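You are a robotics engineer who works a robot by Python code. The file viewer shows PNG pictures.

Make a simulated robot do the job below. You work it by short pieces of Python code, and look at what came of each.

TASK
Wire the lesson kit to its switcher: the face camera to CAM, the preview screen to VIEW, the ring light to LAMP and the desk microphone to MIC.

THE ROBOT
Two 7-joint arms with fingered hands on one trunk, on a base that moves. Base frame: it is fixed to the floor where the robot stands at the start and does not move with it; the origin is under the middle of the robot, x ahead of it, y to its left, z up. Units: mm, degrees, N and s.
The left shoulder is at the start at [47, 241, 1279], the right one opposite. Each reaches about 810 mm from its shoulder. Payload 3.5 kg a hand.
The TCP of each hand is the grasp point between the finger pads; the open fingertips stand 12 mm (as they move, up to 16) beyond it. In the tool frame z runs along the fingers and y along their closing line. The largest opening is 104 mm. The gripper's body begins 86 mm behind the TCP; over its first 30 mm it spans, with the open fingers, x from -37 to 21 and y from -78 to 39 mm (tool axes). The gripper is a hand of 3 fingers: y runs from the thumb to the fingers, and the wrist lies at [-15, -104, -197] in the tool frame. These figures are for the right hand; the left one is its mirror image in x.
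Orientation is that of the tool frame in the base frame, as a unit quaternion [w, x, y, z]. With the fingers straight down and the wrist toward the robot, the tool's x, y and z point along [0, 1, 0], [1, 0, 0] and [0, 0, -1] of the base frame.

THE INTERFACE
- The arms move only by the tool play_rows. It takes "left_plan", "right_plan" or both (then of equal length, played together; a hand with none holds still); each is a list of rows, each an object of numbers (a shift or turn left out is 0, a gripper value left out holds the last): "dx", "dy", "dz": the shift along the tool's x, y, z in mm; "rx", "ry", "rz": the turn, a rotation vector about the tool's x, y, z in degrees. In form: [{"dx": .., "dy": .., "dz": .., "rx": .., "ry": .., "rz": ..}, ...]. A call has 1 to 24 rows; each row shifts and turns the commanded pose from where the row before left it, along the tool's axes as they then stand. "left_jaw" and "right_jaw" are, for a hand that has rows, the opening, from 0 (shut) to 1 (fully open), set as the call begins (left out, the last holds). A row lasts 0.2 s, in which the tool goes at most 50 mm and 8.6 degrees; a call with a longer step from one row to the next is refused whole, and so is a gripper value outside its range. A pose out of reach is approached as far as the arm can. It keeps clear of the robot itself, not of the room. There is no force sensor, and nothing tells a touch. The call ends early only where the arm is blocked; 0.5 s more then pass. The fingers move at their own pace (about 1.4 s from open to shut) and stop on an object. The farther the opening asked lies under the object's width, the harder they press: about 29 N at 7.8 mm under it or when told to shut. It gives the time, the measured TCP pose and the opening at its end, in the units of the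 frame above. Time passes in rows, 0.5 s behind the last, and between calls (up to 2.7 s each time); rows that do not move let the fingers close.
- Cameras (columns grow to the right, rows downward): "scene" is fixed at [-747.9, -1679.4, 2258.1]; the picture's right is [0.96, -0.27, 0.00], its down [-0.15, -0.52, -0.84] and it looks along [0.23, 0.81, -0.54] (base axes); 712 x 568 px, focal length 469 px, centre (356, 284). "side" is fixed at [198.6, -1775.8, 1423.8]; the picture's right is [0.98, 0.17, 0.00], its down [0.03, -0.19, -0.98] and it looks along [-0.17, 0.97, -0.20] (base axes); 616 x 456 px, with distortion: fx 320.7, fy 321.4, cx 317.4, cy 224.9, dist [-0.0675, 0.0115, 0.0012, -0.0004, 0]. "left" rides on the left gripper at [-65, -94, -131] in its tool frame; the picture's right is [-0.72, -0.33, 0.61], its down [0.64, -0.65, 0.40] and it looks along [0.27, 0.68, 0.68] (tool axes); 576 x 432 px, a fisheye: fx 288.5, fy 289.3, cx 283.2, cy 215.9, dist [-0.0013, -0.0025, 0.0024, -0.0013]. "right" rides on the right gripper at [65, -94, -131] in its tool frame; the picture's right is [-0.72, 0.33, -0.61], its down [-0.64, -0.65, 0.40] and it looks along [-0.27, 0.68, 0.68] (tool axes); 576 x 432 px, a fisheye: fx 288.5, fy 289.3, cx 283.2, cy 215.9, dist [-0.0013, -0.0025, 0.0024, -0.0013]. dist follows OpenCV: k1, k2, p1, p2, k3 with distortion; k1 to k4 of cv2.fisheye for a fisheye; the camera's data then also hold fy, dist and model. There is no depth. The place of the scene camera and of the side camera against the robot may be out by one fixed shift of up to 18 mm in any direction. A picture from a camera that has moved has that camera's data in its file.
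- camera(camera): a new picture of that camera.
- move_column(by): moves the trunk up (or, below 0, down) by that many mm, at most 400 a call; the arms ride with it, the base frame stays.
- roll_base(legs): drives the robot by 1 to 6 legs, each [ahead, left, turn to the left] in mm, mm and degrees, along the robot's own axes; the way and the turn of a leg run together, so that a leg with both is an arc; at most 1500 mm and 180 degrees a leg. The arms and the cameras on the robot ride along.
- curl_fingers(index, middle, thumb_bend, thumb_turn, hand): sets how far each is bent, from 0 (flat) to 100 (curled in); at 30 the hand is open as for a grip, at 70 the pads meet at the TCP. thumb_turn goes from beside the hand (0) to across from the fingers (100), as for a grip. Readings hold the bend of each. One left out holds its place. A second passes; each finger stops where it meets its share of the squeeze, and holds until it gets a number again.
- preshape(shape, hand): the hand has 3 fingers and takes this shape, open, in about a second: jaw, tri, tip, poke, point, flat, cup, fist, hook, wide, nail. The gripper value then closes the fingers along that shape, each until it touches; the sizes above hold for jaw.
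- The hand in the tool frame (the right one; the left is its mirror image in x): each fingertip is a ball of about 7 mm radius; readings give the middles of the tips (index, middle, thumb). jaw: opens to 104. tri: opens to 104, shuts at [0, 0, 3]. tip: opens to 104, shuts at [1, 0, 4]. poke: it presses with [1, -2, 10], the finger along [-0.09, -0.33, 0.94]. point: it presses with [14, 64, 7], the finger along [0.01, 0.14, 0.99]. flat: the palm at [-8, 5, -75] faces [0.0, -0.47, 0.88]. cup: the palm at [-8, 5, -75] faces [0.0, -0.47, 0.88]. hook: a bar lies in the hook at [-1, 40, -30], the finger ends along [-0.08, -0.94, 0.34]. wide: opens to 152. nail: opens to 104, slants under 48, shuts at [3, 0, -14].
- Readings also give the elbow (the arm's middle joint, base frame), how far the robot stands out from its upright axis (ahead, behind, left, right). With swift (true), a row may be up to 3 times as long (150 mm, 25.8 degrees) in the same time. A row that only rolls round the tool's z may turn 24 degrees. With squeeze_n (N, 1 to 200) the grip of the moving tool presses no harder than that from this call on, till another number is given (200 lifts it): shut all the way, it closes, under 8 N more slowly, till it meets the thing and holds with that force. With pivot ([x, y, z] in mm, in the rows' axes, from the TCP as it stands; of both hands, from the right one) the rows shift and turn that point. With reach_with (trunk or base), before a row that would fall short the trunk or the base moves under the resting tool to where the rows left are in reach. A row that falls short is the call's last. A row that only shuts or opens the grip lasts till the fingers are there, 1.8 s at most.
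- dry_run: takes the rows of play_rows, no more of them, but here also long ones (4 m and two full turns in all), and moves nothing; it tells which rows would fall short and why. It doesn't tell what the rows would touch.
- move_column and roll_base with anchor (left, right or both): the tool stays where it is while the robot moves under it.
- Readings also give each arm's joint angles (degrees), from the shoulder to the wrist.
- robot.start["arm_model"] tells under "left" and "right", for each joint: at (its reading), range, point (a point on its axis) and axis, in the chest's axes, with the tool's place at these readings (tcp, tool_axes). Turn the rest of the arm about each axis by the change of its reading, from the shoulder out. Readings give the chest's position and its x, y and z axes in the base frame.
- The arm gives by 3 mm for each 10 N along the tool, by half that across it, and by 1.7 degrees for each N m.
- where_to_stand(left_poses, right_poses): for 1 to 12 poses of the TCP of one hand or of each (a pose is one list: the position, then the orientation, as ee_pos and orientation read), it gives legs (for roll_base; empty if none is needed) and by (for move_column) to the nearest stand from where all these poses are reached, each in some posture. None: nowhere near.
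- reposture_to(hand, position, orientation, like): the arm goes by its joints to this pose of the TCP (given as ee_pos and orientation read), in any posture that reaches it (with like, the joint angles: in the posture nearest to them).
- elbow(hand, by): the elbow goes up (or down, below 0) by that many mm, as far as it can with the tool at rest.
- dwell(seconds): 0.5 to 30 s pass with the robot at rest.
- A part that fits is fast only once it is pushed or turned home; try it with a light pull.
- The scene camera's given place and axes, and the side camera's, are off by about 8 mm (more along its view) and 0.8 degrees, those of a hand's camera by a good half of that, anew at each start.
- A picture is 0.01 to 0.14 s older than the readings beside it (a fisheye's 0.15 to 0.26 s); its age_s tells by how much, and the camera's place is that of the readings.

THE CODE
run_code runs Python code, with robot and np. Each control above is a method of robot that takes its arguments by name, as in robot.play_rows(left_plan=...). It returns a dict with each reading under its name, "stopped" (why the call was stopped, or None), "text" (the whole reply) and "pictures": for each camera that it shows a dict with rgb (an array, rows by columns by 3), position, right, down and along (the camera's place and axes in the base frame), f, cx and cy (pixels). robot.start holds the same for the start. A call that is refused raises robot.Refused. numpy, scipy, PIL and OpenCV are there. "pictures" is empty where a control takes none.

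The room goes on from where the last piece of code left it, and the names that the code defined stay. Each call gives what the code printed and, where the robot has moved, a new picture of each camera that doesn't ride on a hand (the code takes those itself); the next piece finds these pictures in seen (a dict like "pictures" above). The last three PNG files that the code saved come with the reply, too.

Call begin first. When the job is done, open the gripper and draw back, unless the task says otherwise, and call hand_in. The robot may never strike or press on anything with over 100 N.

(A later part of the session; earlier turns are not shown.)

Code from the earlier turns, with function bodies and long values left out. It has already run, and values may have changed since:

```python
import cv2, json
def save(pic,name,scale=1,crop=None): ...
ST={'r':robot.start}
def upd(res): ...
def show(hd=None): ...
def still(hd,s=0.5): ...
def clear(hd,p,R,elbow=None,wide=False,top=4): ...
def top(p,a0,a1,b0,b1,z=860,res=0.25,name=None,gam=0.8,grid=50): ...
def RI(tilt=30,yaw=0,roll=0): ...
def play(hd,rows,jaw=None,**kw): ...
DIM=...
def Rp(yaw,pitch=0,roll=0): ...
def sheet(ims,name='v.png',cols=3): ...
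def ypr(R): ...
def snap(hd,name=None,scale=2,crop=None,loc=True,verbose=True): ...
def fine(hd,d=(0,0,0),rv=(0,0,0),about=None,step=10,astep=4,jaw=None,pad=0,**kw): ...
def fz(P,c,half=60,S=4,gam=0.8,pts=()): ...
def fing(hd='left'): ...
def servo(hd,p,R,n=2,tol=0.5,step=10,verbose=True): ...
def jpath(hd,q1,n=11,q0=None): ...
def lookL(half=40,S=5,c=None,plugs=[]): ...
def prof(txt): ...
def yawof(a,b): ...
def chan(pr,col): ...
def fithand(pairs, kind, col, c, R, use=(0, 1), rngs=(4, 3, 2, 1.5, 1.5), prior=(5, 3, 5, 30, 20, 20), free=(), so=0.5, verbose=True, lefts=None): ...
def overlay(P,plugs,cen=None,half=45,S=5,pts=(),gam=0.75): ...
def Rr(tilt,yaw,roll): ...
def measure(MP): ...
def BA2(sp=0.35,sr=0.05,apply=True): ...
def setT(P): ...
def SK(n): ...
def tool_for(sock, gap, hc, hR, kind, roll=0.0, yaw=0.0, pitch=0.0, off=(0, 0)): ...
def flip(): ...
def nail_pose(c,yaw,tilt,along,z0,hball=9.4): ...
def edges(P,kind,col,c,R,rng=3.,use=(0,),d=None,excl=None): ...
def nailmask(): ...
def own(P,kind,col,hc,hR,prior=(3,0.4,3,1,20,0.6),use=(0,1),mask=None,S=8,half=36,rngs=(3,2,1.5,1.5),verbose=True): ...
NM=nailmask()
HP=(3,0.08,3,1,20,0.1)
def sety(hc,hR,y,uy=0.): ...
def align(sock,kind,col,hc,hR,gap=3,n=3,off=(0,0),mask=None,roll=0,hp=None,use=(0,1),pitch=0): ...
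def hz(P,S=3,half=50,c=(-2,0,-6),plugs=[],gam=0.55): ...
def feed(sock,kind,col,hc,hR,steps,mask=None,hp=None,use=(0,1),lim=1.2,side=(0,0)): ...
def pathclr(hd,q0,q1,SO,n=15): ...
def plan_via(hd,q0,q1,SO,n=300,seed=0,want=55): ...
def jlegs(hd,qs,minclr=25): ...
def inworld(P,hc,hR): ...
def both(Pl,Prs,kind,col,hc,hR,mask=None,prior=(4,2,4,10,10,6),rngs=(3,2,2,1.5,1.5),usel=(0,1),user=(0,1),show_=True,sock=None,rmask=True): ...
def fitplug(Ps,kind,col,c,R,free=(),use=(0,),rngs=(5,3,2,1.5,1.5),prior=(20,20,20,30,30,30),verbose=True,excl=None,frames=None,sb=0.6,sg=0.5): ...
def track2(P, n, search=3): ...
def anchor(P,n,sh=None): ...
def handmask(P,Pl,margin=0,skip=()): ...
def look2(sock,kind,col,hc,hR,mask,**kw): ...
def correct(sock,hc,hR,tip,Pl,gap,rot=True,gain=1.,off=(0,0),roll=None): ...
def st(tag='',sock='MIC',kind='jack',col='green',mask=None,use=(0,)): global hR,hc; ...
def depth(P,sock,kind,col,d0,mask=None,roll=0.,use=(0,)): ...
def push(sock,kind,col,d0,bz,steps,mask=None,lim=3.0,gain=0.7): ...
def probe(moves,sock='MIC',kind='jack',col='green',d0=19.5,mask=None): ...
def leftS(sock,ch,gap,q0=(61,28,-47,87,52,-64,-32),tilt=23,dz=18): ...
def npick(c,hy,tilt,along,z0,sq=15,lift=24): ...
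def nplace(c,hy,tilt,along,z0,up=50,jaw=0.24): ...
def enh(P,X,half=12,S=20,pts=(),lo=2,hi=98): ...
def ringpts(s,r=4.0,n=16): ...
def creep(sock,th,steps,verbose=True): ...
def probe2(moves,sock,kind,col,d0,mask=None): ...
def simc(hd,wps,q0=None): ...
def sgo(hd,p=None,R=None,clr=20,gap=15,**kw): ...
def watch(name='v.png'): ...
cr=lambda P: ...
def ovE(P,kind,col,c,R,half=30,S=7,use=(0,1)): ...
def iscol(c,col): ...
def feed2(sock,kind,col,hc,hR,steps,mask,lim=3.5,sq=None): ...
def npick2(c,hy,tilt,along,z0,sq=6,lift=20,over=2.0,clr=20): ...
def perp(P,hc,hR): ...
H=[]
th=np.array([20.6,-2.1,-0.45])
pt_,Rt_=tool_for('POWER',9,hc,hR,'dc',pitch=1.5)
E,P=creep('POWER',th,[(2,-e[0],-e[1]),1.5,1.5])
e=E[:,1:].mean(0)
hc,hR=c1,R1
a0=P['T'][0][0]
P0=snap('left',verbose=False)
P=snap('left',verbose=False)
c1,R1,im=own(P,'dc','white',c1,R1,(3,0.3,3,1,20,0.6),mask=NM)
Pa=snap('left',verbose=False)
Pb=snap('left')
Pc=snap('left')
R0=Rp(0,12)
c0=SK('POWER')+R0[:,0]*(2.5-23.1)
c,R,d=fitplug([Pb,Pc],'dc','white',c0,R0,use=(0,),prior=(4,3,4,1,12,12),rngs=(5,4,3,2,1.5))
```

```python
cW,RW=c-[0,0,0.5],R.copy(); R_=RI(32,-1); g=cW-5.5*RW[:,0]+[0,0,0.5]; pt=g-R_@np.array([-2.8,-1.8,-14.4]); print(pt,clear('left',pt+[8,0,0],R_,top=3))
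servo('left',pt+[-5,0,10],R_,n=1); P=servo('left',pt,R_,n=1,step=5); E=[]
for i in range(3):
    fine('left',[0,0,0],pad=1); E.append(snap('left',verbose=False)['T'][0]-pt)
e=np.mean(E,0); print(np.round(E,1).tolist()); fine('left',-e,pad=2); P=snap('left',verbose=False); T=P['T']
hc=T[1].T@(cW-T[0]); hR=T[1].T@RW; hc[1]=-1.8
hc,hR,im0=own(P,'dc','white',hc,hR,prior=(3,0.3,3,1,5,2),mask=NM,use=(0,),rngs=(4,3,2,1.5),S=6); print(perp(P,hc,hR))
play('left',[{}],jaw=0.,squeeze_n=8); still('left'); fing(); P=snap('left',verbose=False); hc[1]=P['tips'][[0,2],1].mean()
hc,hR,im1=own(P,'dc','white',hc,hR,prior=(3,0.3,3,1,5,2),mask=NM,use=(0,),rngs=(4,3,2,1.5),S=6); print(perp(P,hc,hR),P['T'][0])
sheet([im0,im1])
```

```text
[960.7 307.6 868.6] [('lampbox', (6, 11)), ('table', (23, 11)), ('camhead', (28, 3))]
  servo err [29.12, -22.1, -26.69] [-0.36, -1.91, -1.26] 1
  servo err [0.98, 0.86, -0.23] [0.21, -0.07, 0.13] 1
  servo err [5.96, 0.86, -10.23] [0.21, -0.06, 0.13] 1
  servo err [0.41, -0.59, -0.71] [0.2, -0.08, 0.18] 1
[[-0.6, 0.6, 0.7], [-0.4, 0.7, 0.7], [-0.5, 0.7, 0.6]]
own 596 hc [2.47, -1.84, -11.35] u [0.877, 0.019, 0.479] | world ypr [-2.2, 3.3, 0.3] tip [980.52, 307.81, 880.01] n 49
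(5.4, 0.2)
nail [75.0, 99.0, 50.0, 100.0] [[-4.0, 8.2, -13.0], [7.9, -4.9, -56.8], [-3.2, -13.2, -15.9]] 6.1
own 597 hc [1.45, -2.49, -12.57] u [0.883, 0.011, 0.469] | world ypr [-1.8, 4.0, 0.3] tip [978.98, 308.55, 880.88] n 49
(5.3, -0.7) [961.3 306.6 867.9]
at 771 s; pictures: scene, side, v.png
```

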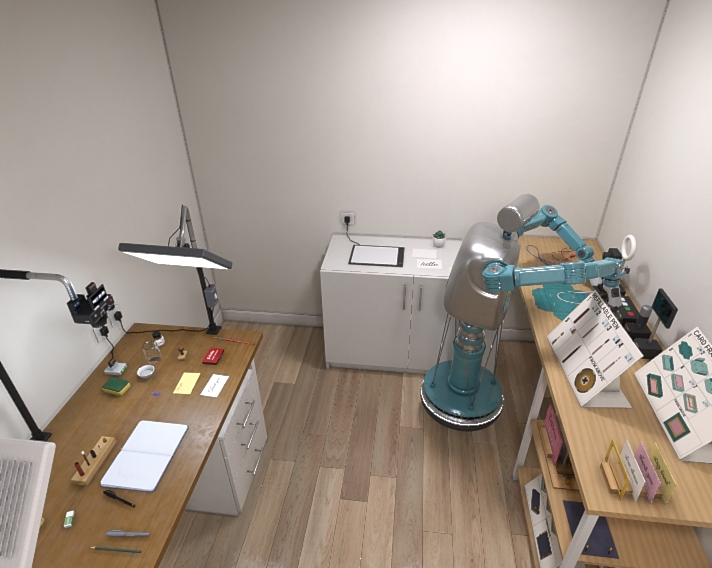

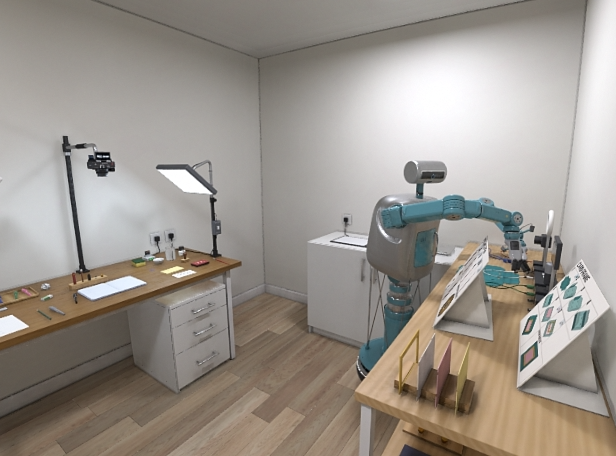

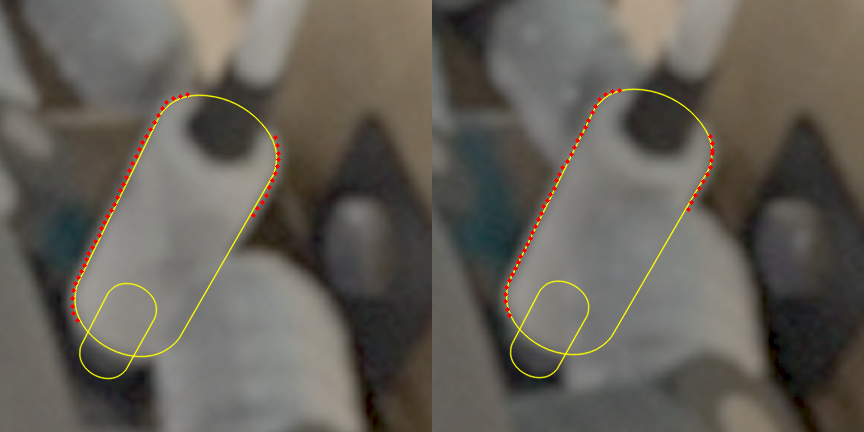

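```python
def feed3(sock,kind,col,hc,hR,steps,mask,lim=6,hp=(3,0.15,3,1,10,0.8),use=(0,)):
    ims=[]; a0=snap('left',verbose=False)['T'][0][0]; cmd=0; h0=hc.copy(); u0=hR[:,0].copy(); L=DIM[kind]['L']/2+DIM[kind]['PL']
    for s in steps:
        sq=s[3] if len(s)>3 else None; res=fine('left',s[:3],step=1.5,pad=1,**({'squeeze_n':sq} if sq else {})); cmd+=s[0]; P=snap('left',verbose=False)
        hc,hR,im=own(P,kind,col,hc,hR,hp,mask=mask,use=use,verbose=False,S=4); ims.append(im); T=P['T']
        tip=T[0]+T[1]@(hc+hR[:,0]*L); lag=cmd-(T[0][0]-a0); slip=-(hc-h0)@u0
        print(s,'lag',round(lag,1),'slip',round(slip,1),'tip',(tip-SK(sock)).round(1).tolist(),'ypr',ypr(T[1]@hR),'perp',perp(P,hc,hR),'w',ST['r']['left_width'],'tcp',T[0].round(1).tolist())
        if res['stopped'] or lag+slip>lim or ST['r']['left_width']<3: print('resistance'); break
    return hc,hR,ims,P
hc,hR,ims,P=feed3('POWER','dc','white',hc,hR,[(1,0,1.0,12),(2,0.3,0,16),(2,0.4,0,18),(2,0.4,0,22),(2,0.4,-0.2),(2,0.3,-0.2)],NM,lim=7.5)
sheet(ims,cols=6)
```

```text
(1, 0, 1.0, 12) lag 0.6 slip 0.4 tip [2.2, 1.5, 1.3] ypr [-2.3, 3.3, 0.3] perp (5.5, -1.1) w 4.8 tcp [961.8, 308.2, 869.0]
(2, 0.3, 0, 16) lag 2.8 slip 0.1 tip [2.4, 0.9, 1.0] ypr [-2.6, 2.8, 0.4] perp (5.4, -1.0) w 4.0 tcp [961.5, 307.7, 868.8]
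(2, 0.4, 0, 18) lag 4.0 slip 0.2 tip [3.1, 0.1, 0.9] ypr [-2.5, 3.5, 0.3] perp (4.4, -0.4) w 4.2 tcp [962.4, 306.9, 867.9]
(2, 0.4, 0, 22) lag 4.9 slip 1.1 tip [3.2, 1.3, 1.3] ypr [-3.0, 4.1, 0.3] perp (3.9, -0.2) w 4.1 tcp [963.4, 308.2, 868.0]
(2, 0.4, -0.2) lag 5.7 slip 1.6 tip [3.9, 0.9, 1.2] ypr [-3.4, 3.1, 0.4] perp (3.5, -0.3) w 4.3 tcp [964.6, 308.0, 868.3]
(2, 0.3, -0.2) lag 6.7 slip 2.0 tip [4.5, 0.5, 1.4] ypr [-3.4, 4.2, 0.5] perp (3.1, -0.5) w 4.7 tcp [965.6, 307.6, 867.8]
resistance
at 775 s; pictures: scene, side, v.png
```

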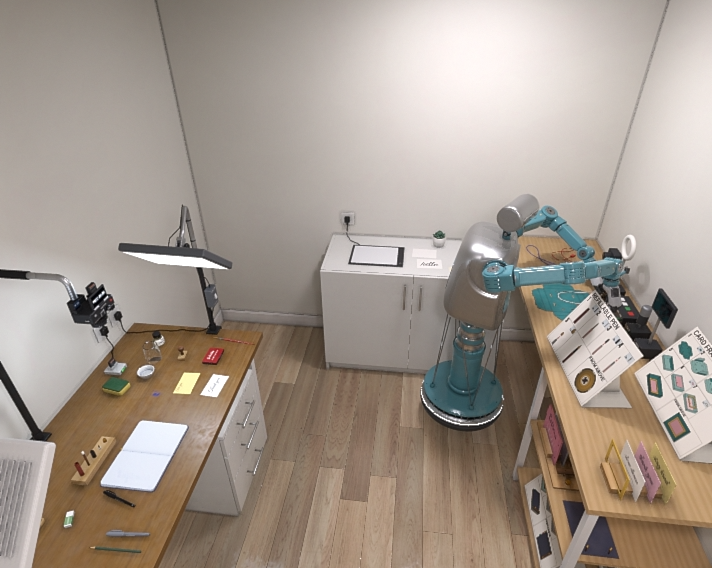

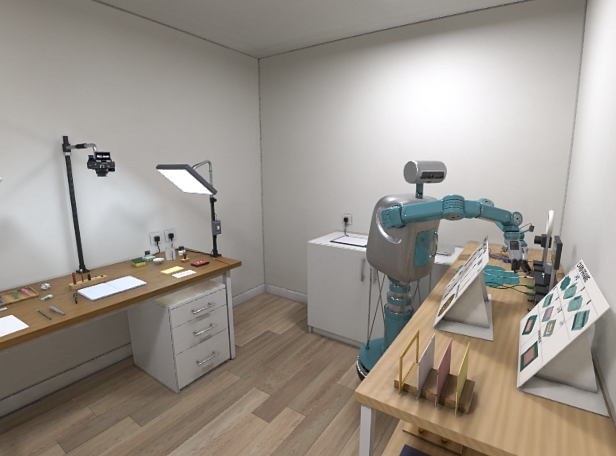

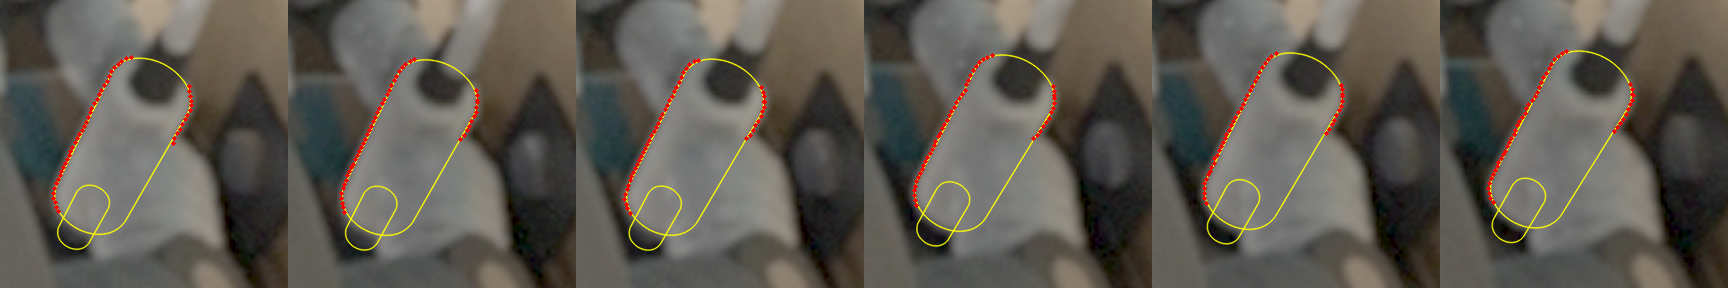

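```python
hc,hR,ims,P=feed3('POWER','dc','white',hc,hR,[(0,-0.8,1.2),(0,-0.8,0.6),(0.8,0,0),(1.0,0,0)],NM,lim=4)
sheet(ims,cols=6)
```

```text
(0, -0.8, 1.2) lag 0.1 slip 0.2 tip [4.2, 0.5, 1.5] ypr [-3.4, 3.2, 0.5] perp (3.4, -1.3) w 4.7 tcp [965.5, 307.6, 868.3]
(0, -0.8, 0.6) lag -1.6 slip -0.1 tip [6.3, 0.3, 1.3] ypr [-3.5, 1.4, 0.5] perp (3.7, -1.3) w 4.7 tcp [967.3, 307.4, 869.1]
(0.8, 0, 0) lag -1.2 slip 0.0 tip [6.5, 0.3, 1.6] ypr [-3.5, 1.7, 0.5] perp (3.6, -1.3) w 4.7 tcp [967.6, 307.5, 869.2]
(1.0, 0, 0) lag -1.1 slip 0.0 tip [7.5, -0.3, 0.8] ypr [-3.6, -0.1, 0.4] perp (3.5, -1.3) w 4.7 tcp [968.6, 306.9, 869.3]
at 778 s; pictures: scene, side, v.png
```

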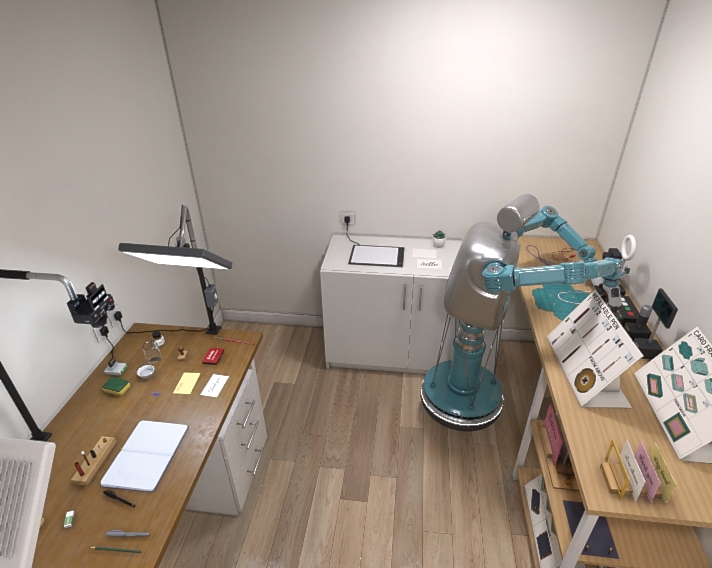

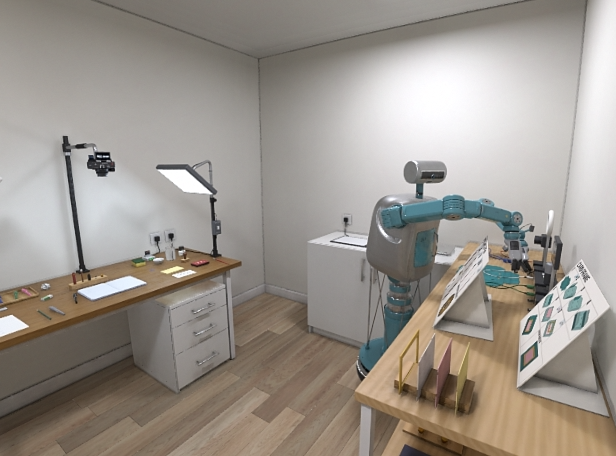

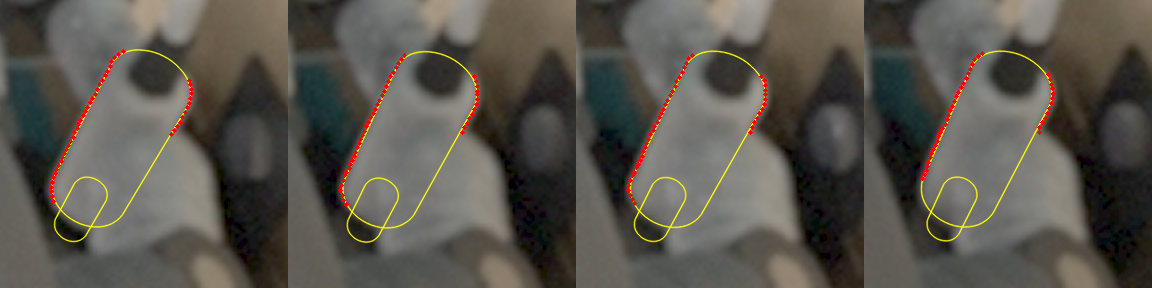

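```python
hc,hR,ims,P=feed3('POWER','dc','white',hc,hR,[(1.3,0,0),(1.3,0.2,0),(1.3,0.2,0),(1.0,0,0)],NM,lim=3.6)
sheet(ims,cols=6); fing()
```

```text
(1.3, 0, 0) lag 0.4 slip 0.3 tip [8.1, 0.0, 0.8] ypr [-3.8, 1.1, 0.4] perp (3.8, -1.6) w 4.7 tcp [969.5, 307.3, 868.7]
(1.3, 0.2, 0) lag 1.3 slip 0.6 tip [8.2, -0.2, 0.7] ypr [-3.8, 0.6, 0.5] perp (3.9, -1.3) w 4.9 tcp [969.8, 307.1, 868.9]
(1.3, 0.2, 0) lag 2.2 slip 0.5 tip [8.7, -1.0, 0.2] ypr [-3.7, -0.5, 0.5] perp (3.9, -1.5) w 5.4 tcp [970.3, 306.2, 868.8]
(1.0, 0, 0) lag 3.3 slip 0.9 tip [8.2, -1.4, 0.6] ypr [-3.6, -1.0, 0.7] perp (3.5, -1.6) w 5.5 tcp [970.2, 305.8, 869.3]
resistance
nail [75.0, 100.0, 50.0, 100.0] [[-5.1, 8.9, -13.6], [8.3, -3.2, -59.0], [-4.6, -11.3, -15.8]] 5.5
at 780 s; pictures: scene, side, v.png
```

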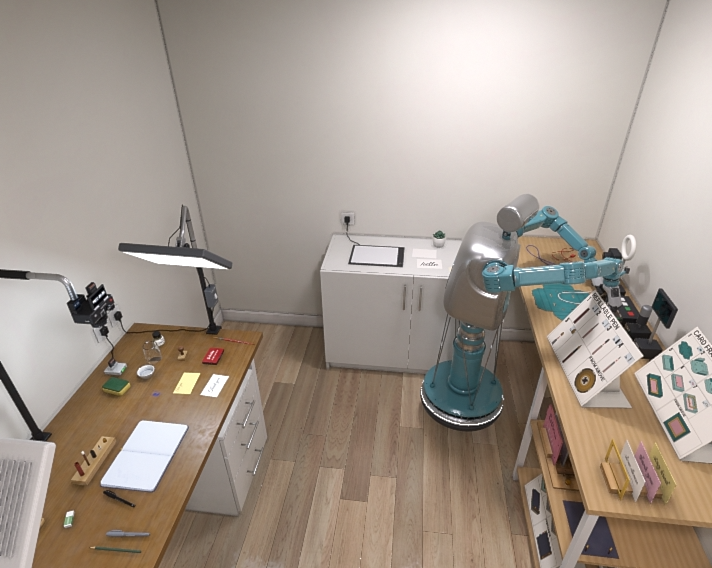

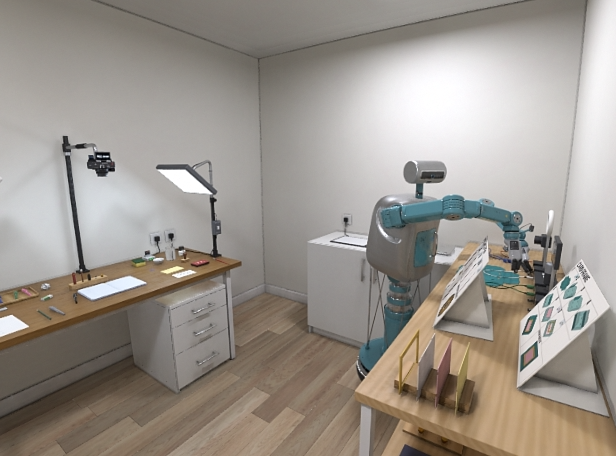

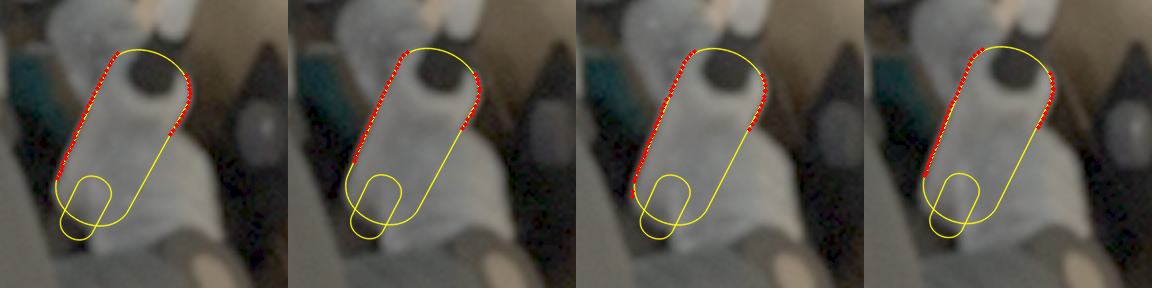

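```python
hc,hR,ims,P=feed3('POWER','dc','white',hc,hR,[(-5,-0.3,0),(-5,-0.3,0),(-3,-0.3,0),(4,0.3,0),(3,0.4,0),(-4,-0.4,0)],NM,lim=40)
play('left',[{}],jaw=0.22); still('left'); fine('left',[-25,0,35],step=10); sgo('left',[900,400,905],RI(20,10),step=25); still('left')
Pa=snap('left','l.png'); sgo('left',[900,385,945],RI(10,60),step=25); still('left'); Pb=snap('left'); ims=[]
for s in ('POWER','LAMP'):
    c,R,d=fitplug([Pa,Pb],'dc','white',SK(s)+[-14,0,0],np.eye(3),prior=(3,0.2,0.2,2,1.5,1.5),use=(0,)); ims+=[ovE(Pa,'dc','white',c,R,half=22,S=8,use=(0,)),fz(Pa,c,half=22,S=8,gam=0.6),fz(Pb,c,half=22,S=8,gam=0.6)]
sheet(ims,cols=3)
```

```text
(-5, -0.3, 0) lag -4.7 slip -0.1 tip [8.0, -0.8, 0.2] ypr [-3.4, -0.9, 0.7] perp (3.6, -1.4) w 5.1 tcp [970.0, 306.4, 869.1]
(-5, -0.3, 0) lag -7.9 slip -2.2 tip [8.2, -0.8, 0.3] ypr [-3.4, -1.0, 0.6] perp (3.2, -0.9) w 4.3 tcp [968.1, 306.4, 869.2]
(-3, -0.3, 0) lag -10.3 slip -3.0 tip [8.5, -1.4, 0.2] ypr [-3.3, -1.1, 0.6] perp (4.1, -0.5) w 4.2 tcp [967.5, 305.7, 869.3]
(4, 0.3, 0) lag -6.2 slip -3.2 tip [8.5, -0.7, 0.4] ypr [-3.5, -1.3, 0.7] perp (4.2, -0.5) w 4.2 tcp [967.4, 306.5, 869.6]
(3, 0.4, 0) lag -3.5 slip -2.5 tip [8.2, -0.9, 0.6] ypr [-3.4, -0.9, 0.8] perp (3.6, -0.7) w 4.7 tcp [967.7, 306.3, 869.4]
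(-4, -0.4, 0) lag -7.6 slip -2.7 tip [8.5, -0.9, 0.2] ypr [-3.2, -0.4, 0.6] perp (3.7, -0.7) w 4.6 tcp [967.9, 306.2, 868.9]
 loc 622 ['wCAM', 'wVIEW', 'wMIC'] d [-0.31, -0.02, -0.03, 0.0, 0.01, -0.03] res 0.03
 loc 623 ['wPOWER', 'wLAMP', 'wCAM', 'wVIEW', 'btn0', 'btn1', 'btn2'] d [-0.49, -0.04, 0.46, -0.05, 0.01, -0.02] res 0.05
dc white c [963.06, 308.57, 879.77] ypr [-1.5, -0.1, -0.0] n [2, 46] med px 0.12 sd [0.43, 0.09, 0.19, 0.02, 1.24, 0.58] {} bias [-0.0, 0.3]
dc white c [962.74, 209.25, 880.1] ypr [-0.3, 0.0, 0.0] n [36, 44] med px 0.08 sd [0.39, 0.13, 0.12, 0.01, 0.85, 0.89] {} bias [0.4, 0.1]
at 793 s; pictures: scene, side, l.png, v.png
```

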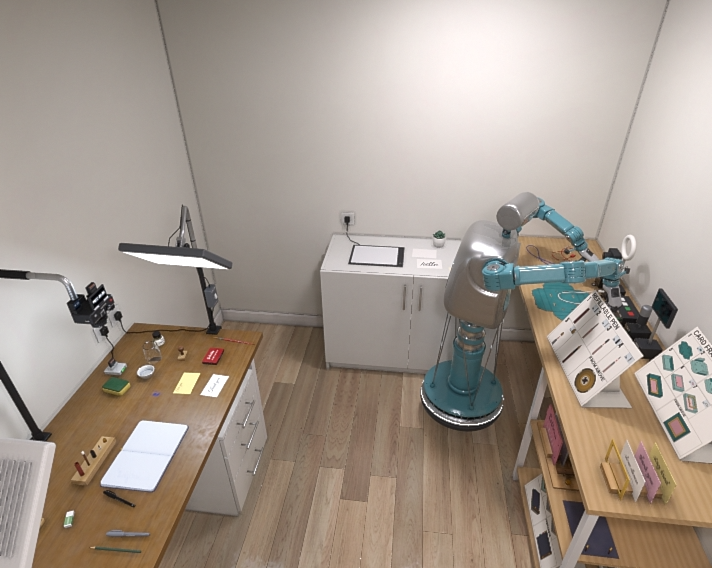

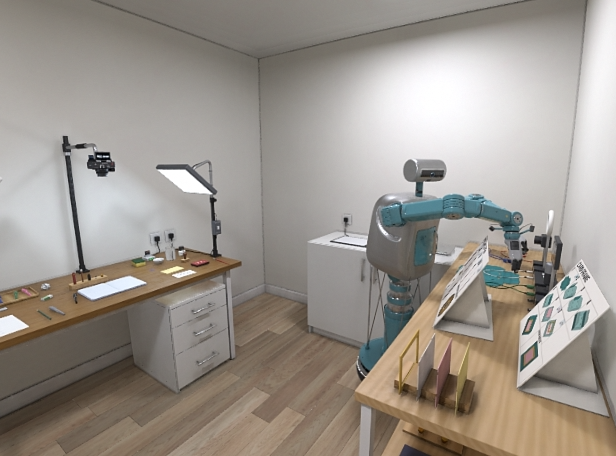

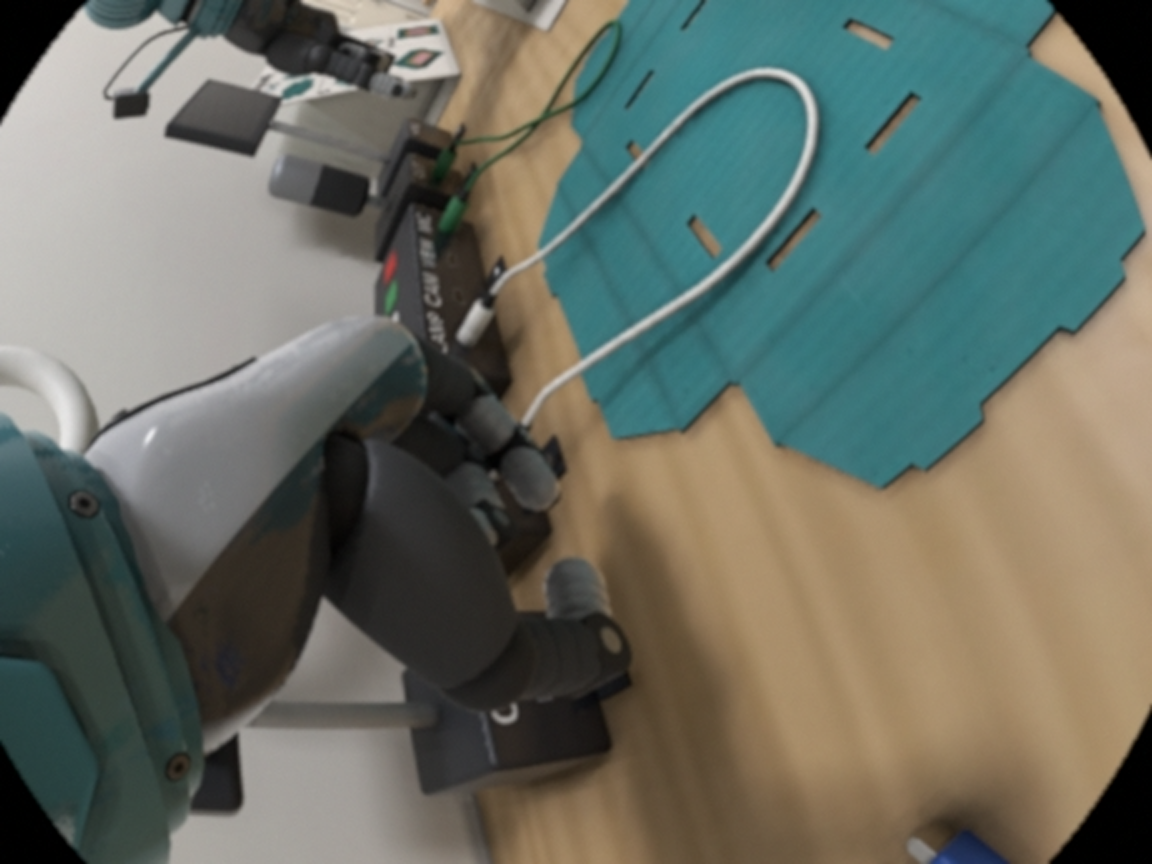

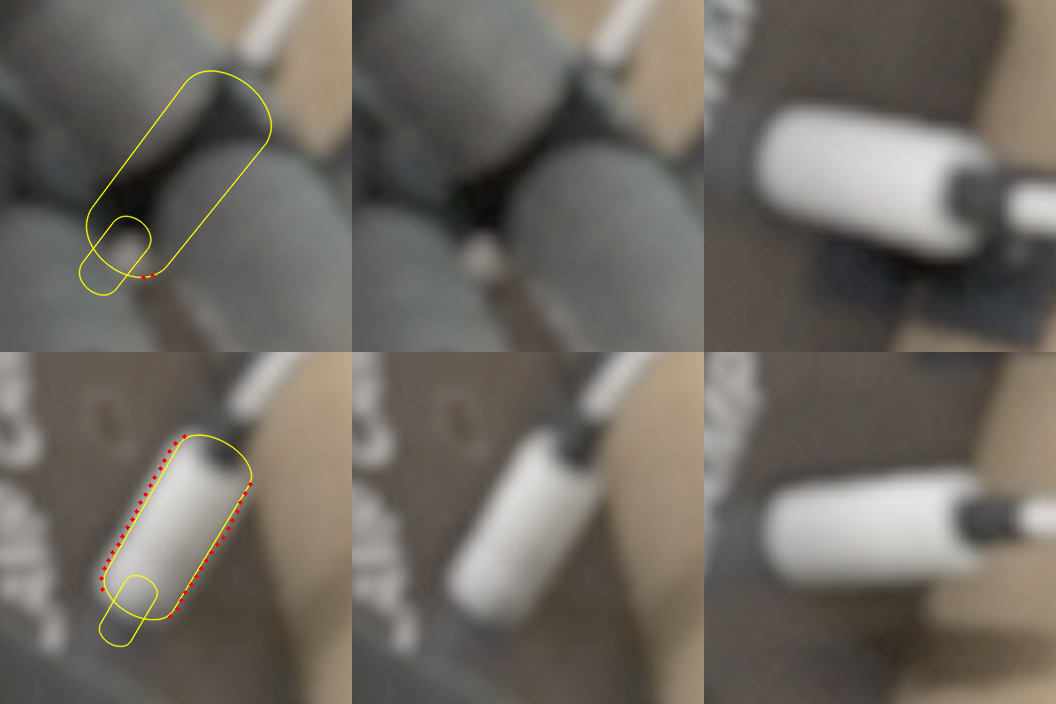

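```python
upd(robot.preshape(shape='tip',hand='left')); play('left',[{}],jaw=0.24); SV=[]
for w in [([800,560,960],RI(0,80)),([880,620,950],RI(0,100)),([900,760,960],RI(5,100)),([760,720,985],RI(5,60))]:
    sgo('left',*w,step=40); still('left'); SV.append(snap('left'))
sheet([top(P,600,1130,430,940,z=858,res=0.8) for P in SV],cols=2); save(SV[2],'l.png',2); show('left')
```

```text
loc 624 ['wOUT', 'wPOWER', 'OUT'] d [-0.3, -0.41, 0.16, -0.03, 0.0, -0.05] res 0.03
 loc 625 ['wOUT', 'OUT'] d [-0.34, -0.14, -0.06, -0.0, 0.02, -0.02] res 0.02
 loc 627 ['wOUT', 'wPOWER', 'slot4'] d [-0.22, -0.09, 0.2, -0.02, 0.0, -0.04] res 0.09
left B [760.8 718.  983.4] x [0.494, 0.865, 0.09] y [0.869, -0.496, -0.004] z [0.041, 0.08, -0.996] w 24.8 J [126.2, 121.4, -95.6, 98.4, 98.3, -77.4, -40.6] elbow [ 412.   692.7 1095.4]
t 803.6 baseB [326.  185.9] hdg -13.7 chest [ 383.4  172.4 1162. ] tilt 9.5 [-257.0, 497.0]
at 804 s; pictures: scene, side, v.png, l.png
```

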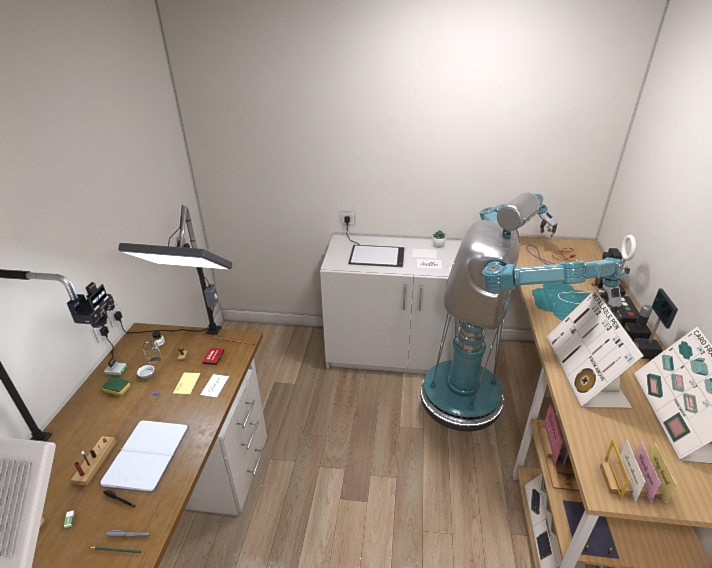

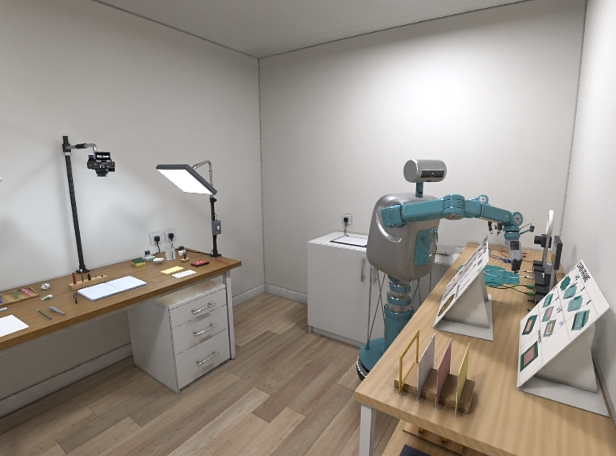

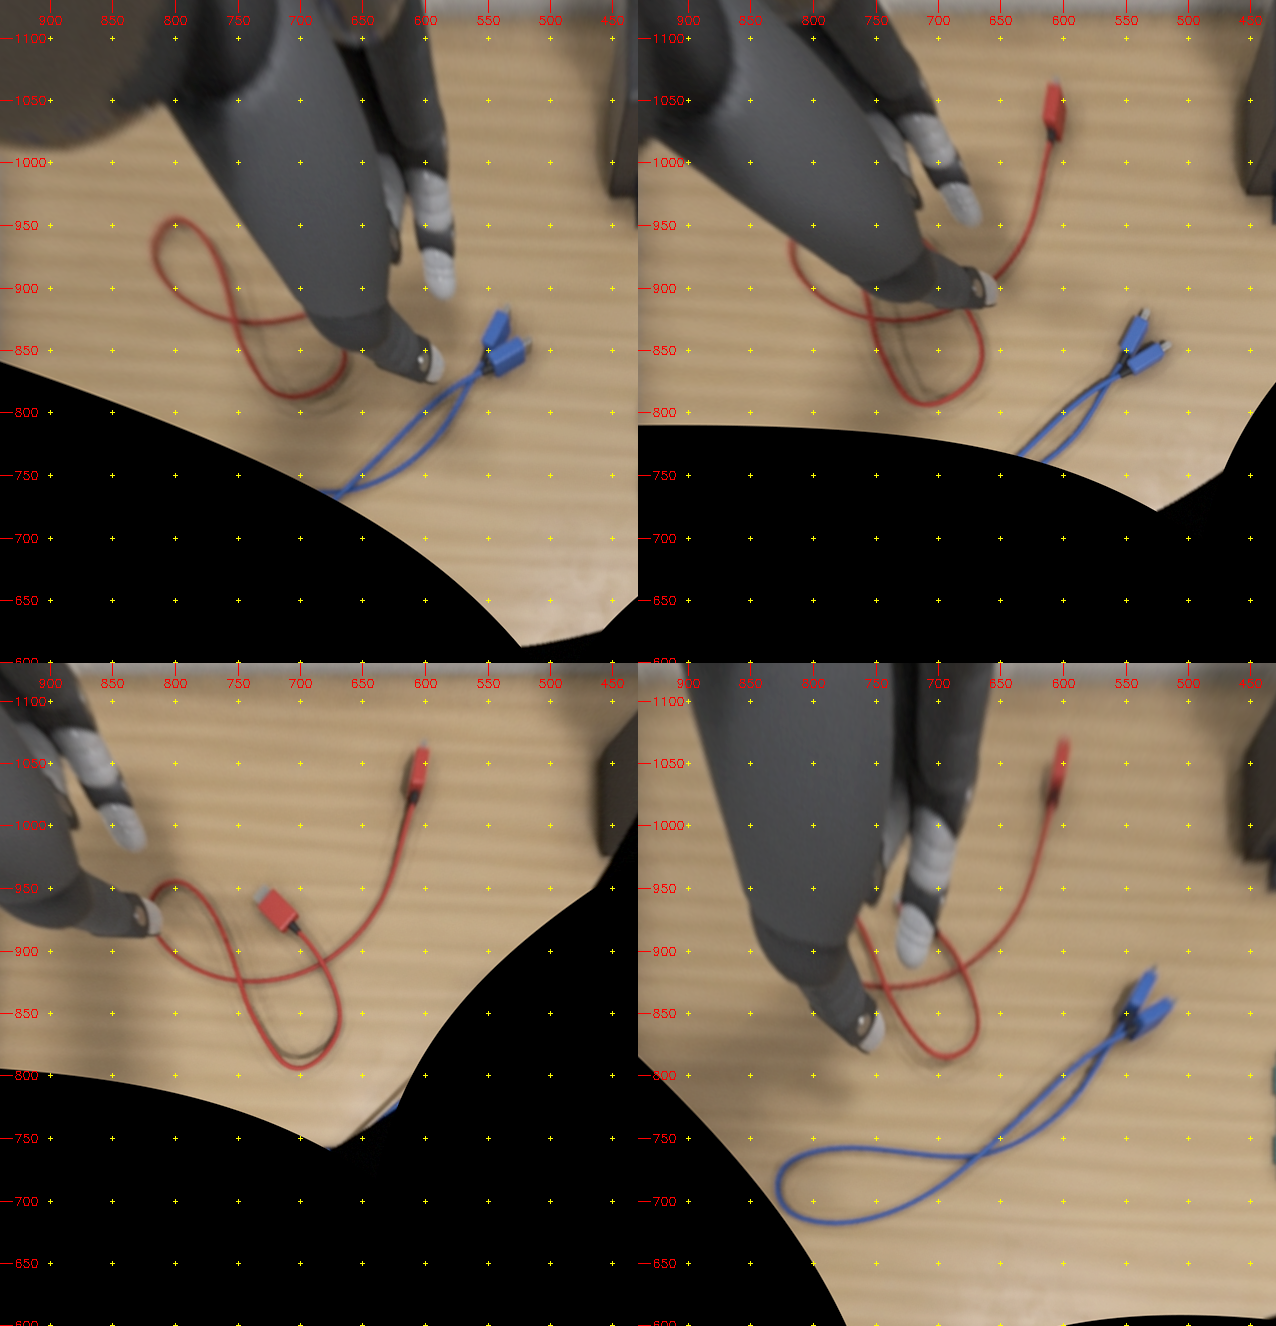

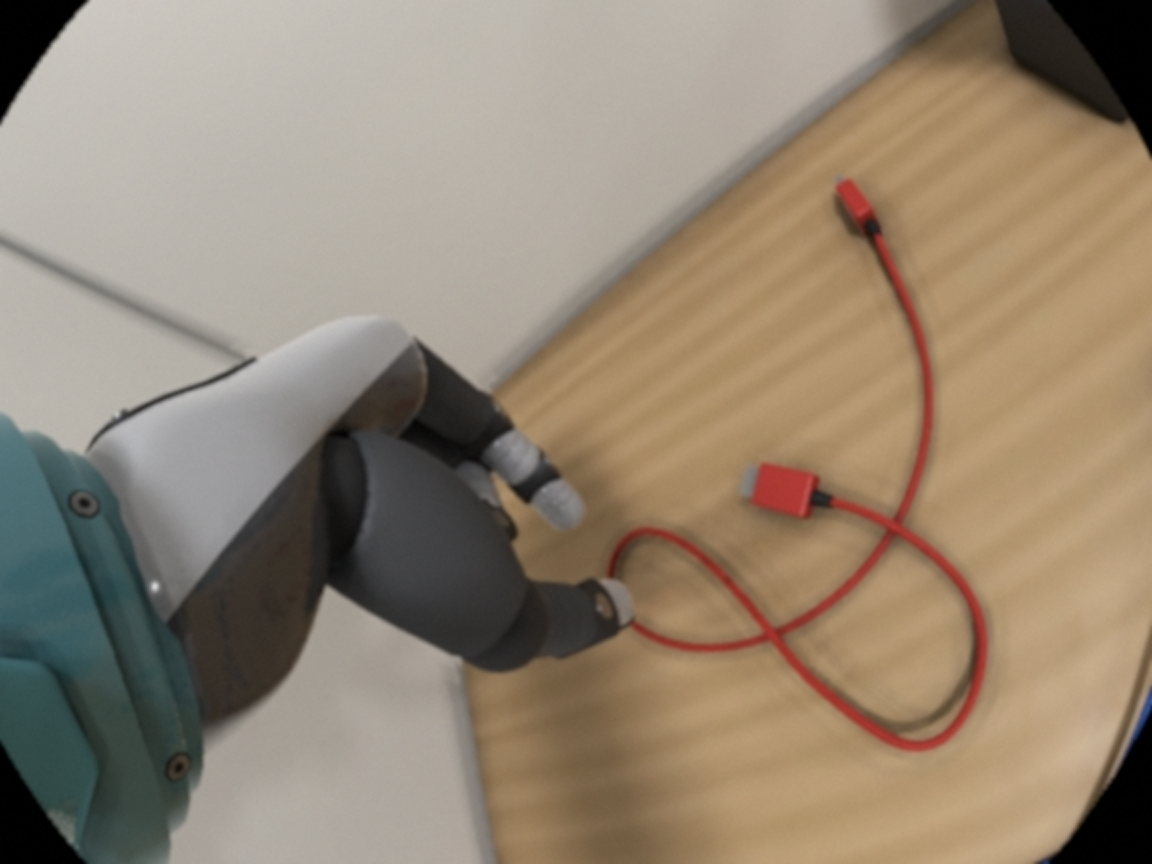

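```python
BV=[]
for w in [([790,640,925],RI(5,60)),([850,590,905],RI(5,100)),([860,570,900],RI(20,0))]:
    sgo('left',*w,step=40); still('left'); BV.append(snap('left'))
sheet([fz(P,[850,545,860],half=55,S=5) for P in BV]+[fz(BV[0],[735,668,853],half=55,S=5)],cols=2); save(BV[0],'l.png',2)
```

```text
loc 628 ['wOUT', 'wPOWER', 'OUT'] d [-0.32, -0.17, -0.24, 0.02, 0.02, -0.04] res 0.05
 loc 629 ['wOUT', 'OUT'] d [-0.34, -0.53, 0.11, -0.02, 0.01, -0.03] res 0.02
 loc 630 ['wVIEW', 'wMIC', 'slot6', 'slot7'] d [0.34, 0.06, -0.19, 0.05, -0.01, 0.07] res 0.13
at 811 s; pictures: scene, side, v.png, l.png
```

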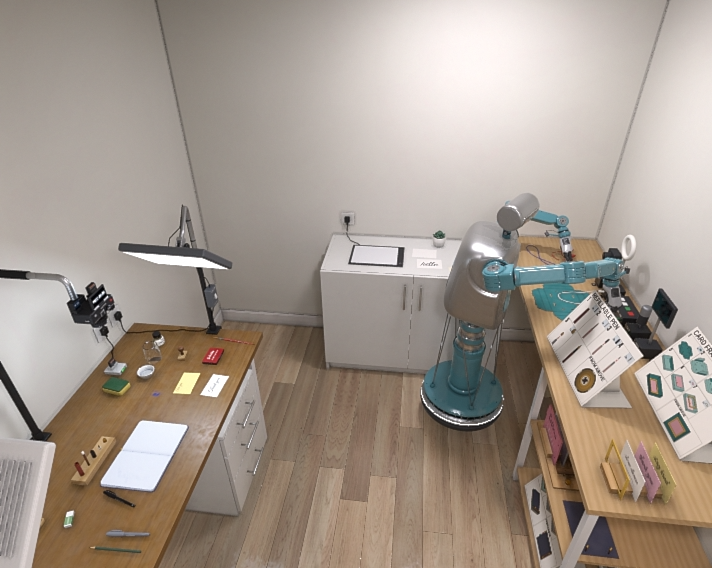

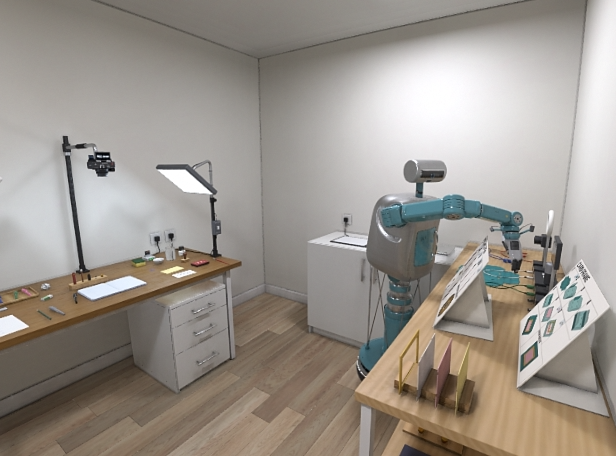

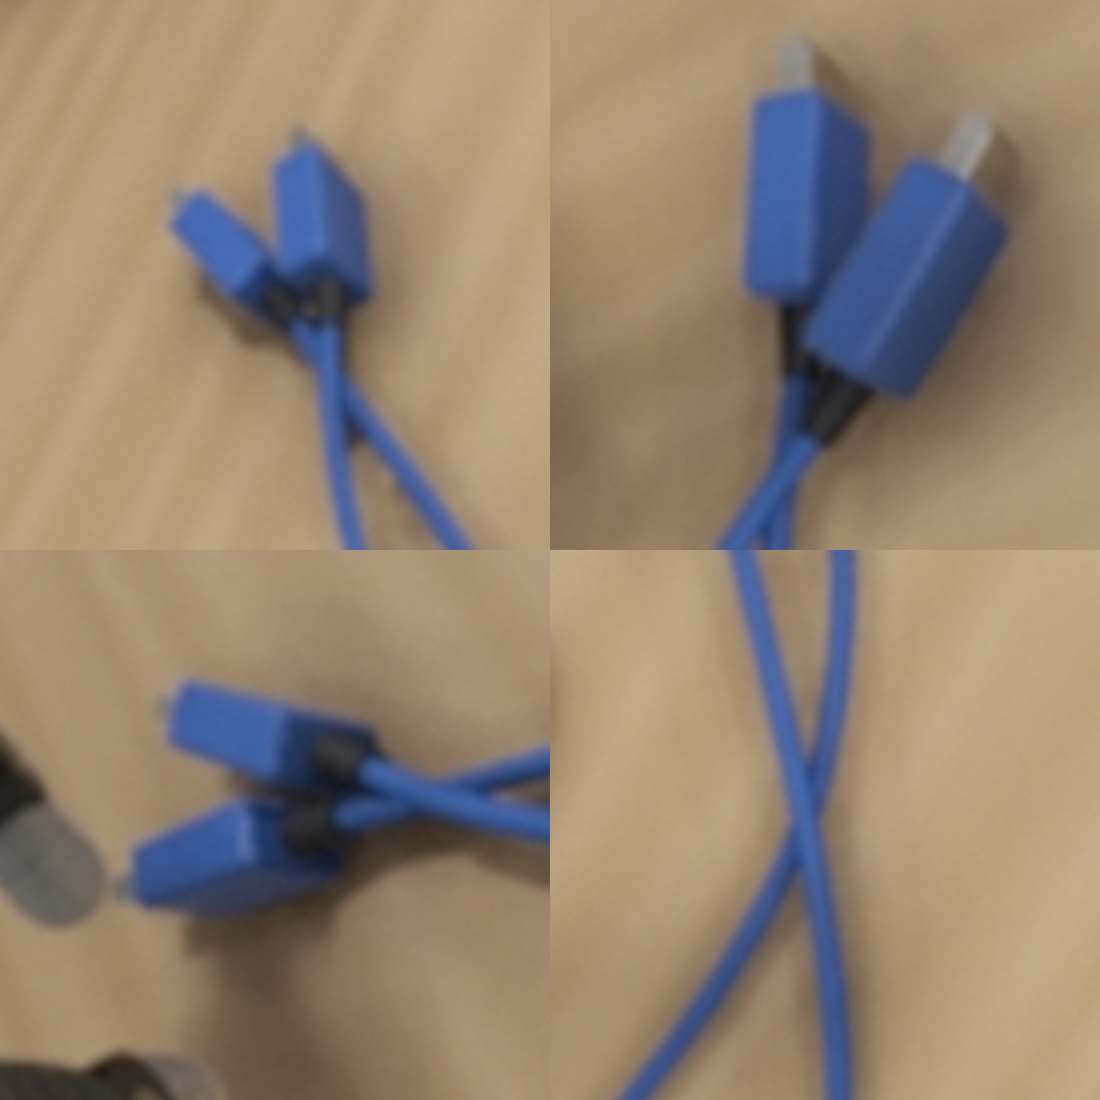

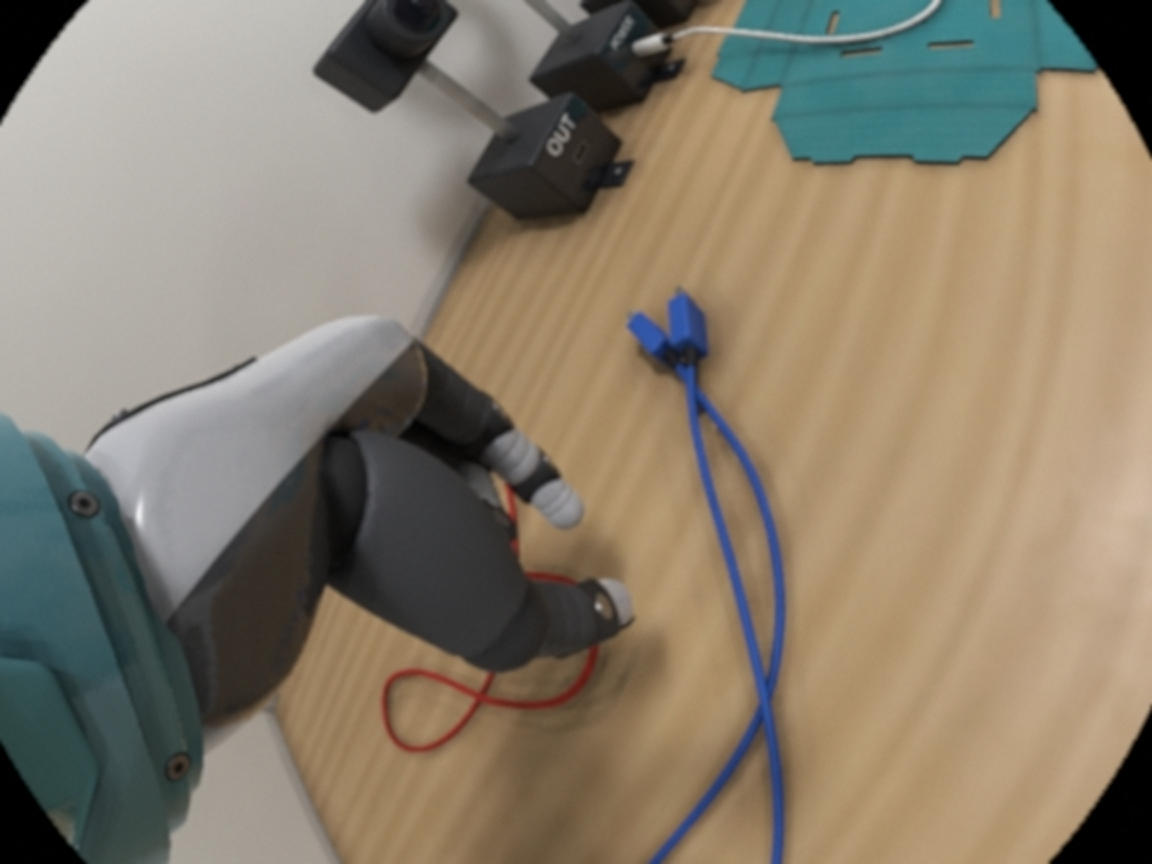

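```python
show()
P=snap('left','l.png',2)
ims=[top(p,780,920,470,620,z=858,res=0.22,grid=20) for p in BV+[P]]
sheet(ims,'v.png',2)
```

```text
left B [858.4 569.2 899.4] x [0.939, 0.002, 0.343] y [0.0, -1.0, 0.006] z [0.343, -0.006, -0.939] w 24.8 J [124.3, 96.6, -124.7, 91.6, 126.2, -60.0, -100.7] elbow [ 528.7  693.  1138.9]
right B [894.1  41.4 959.1] x [0.983, 0.159, 0.088] y [0.181, -0.897, -0.404] z [0.015, 0.413, -0.911] w 14.1 J [116.2, 0.0, -115.6, 62.9, 103.1, -79.6, 126.3] elbow [ 636.5 -112.4 1232.1]
t 811.0 baseB [326.  185.9] hdg -13.7 chest [ 385.4  171.4 1162.2] tilt 9.5 [-257.0, 497.0]
 loc 631 ['wVIEW', 'wMIC', 'slot6', 'slot7'] d [0.34, 0.06, -0.19, 0.05, -0.01, 0.07] res 0.14
at 811 s; pictures: l.png, v.png
```

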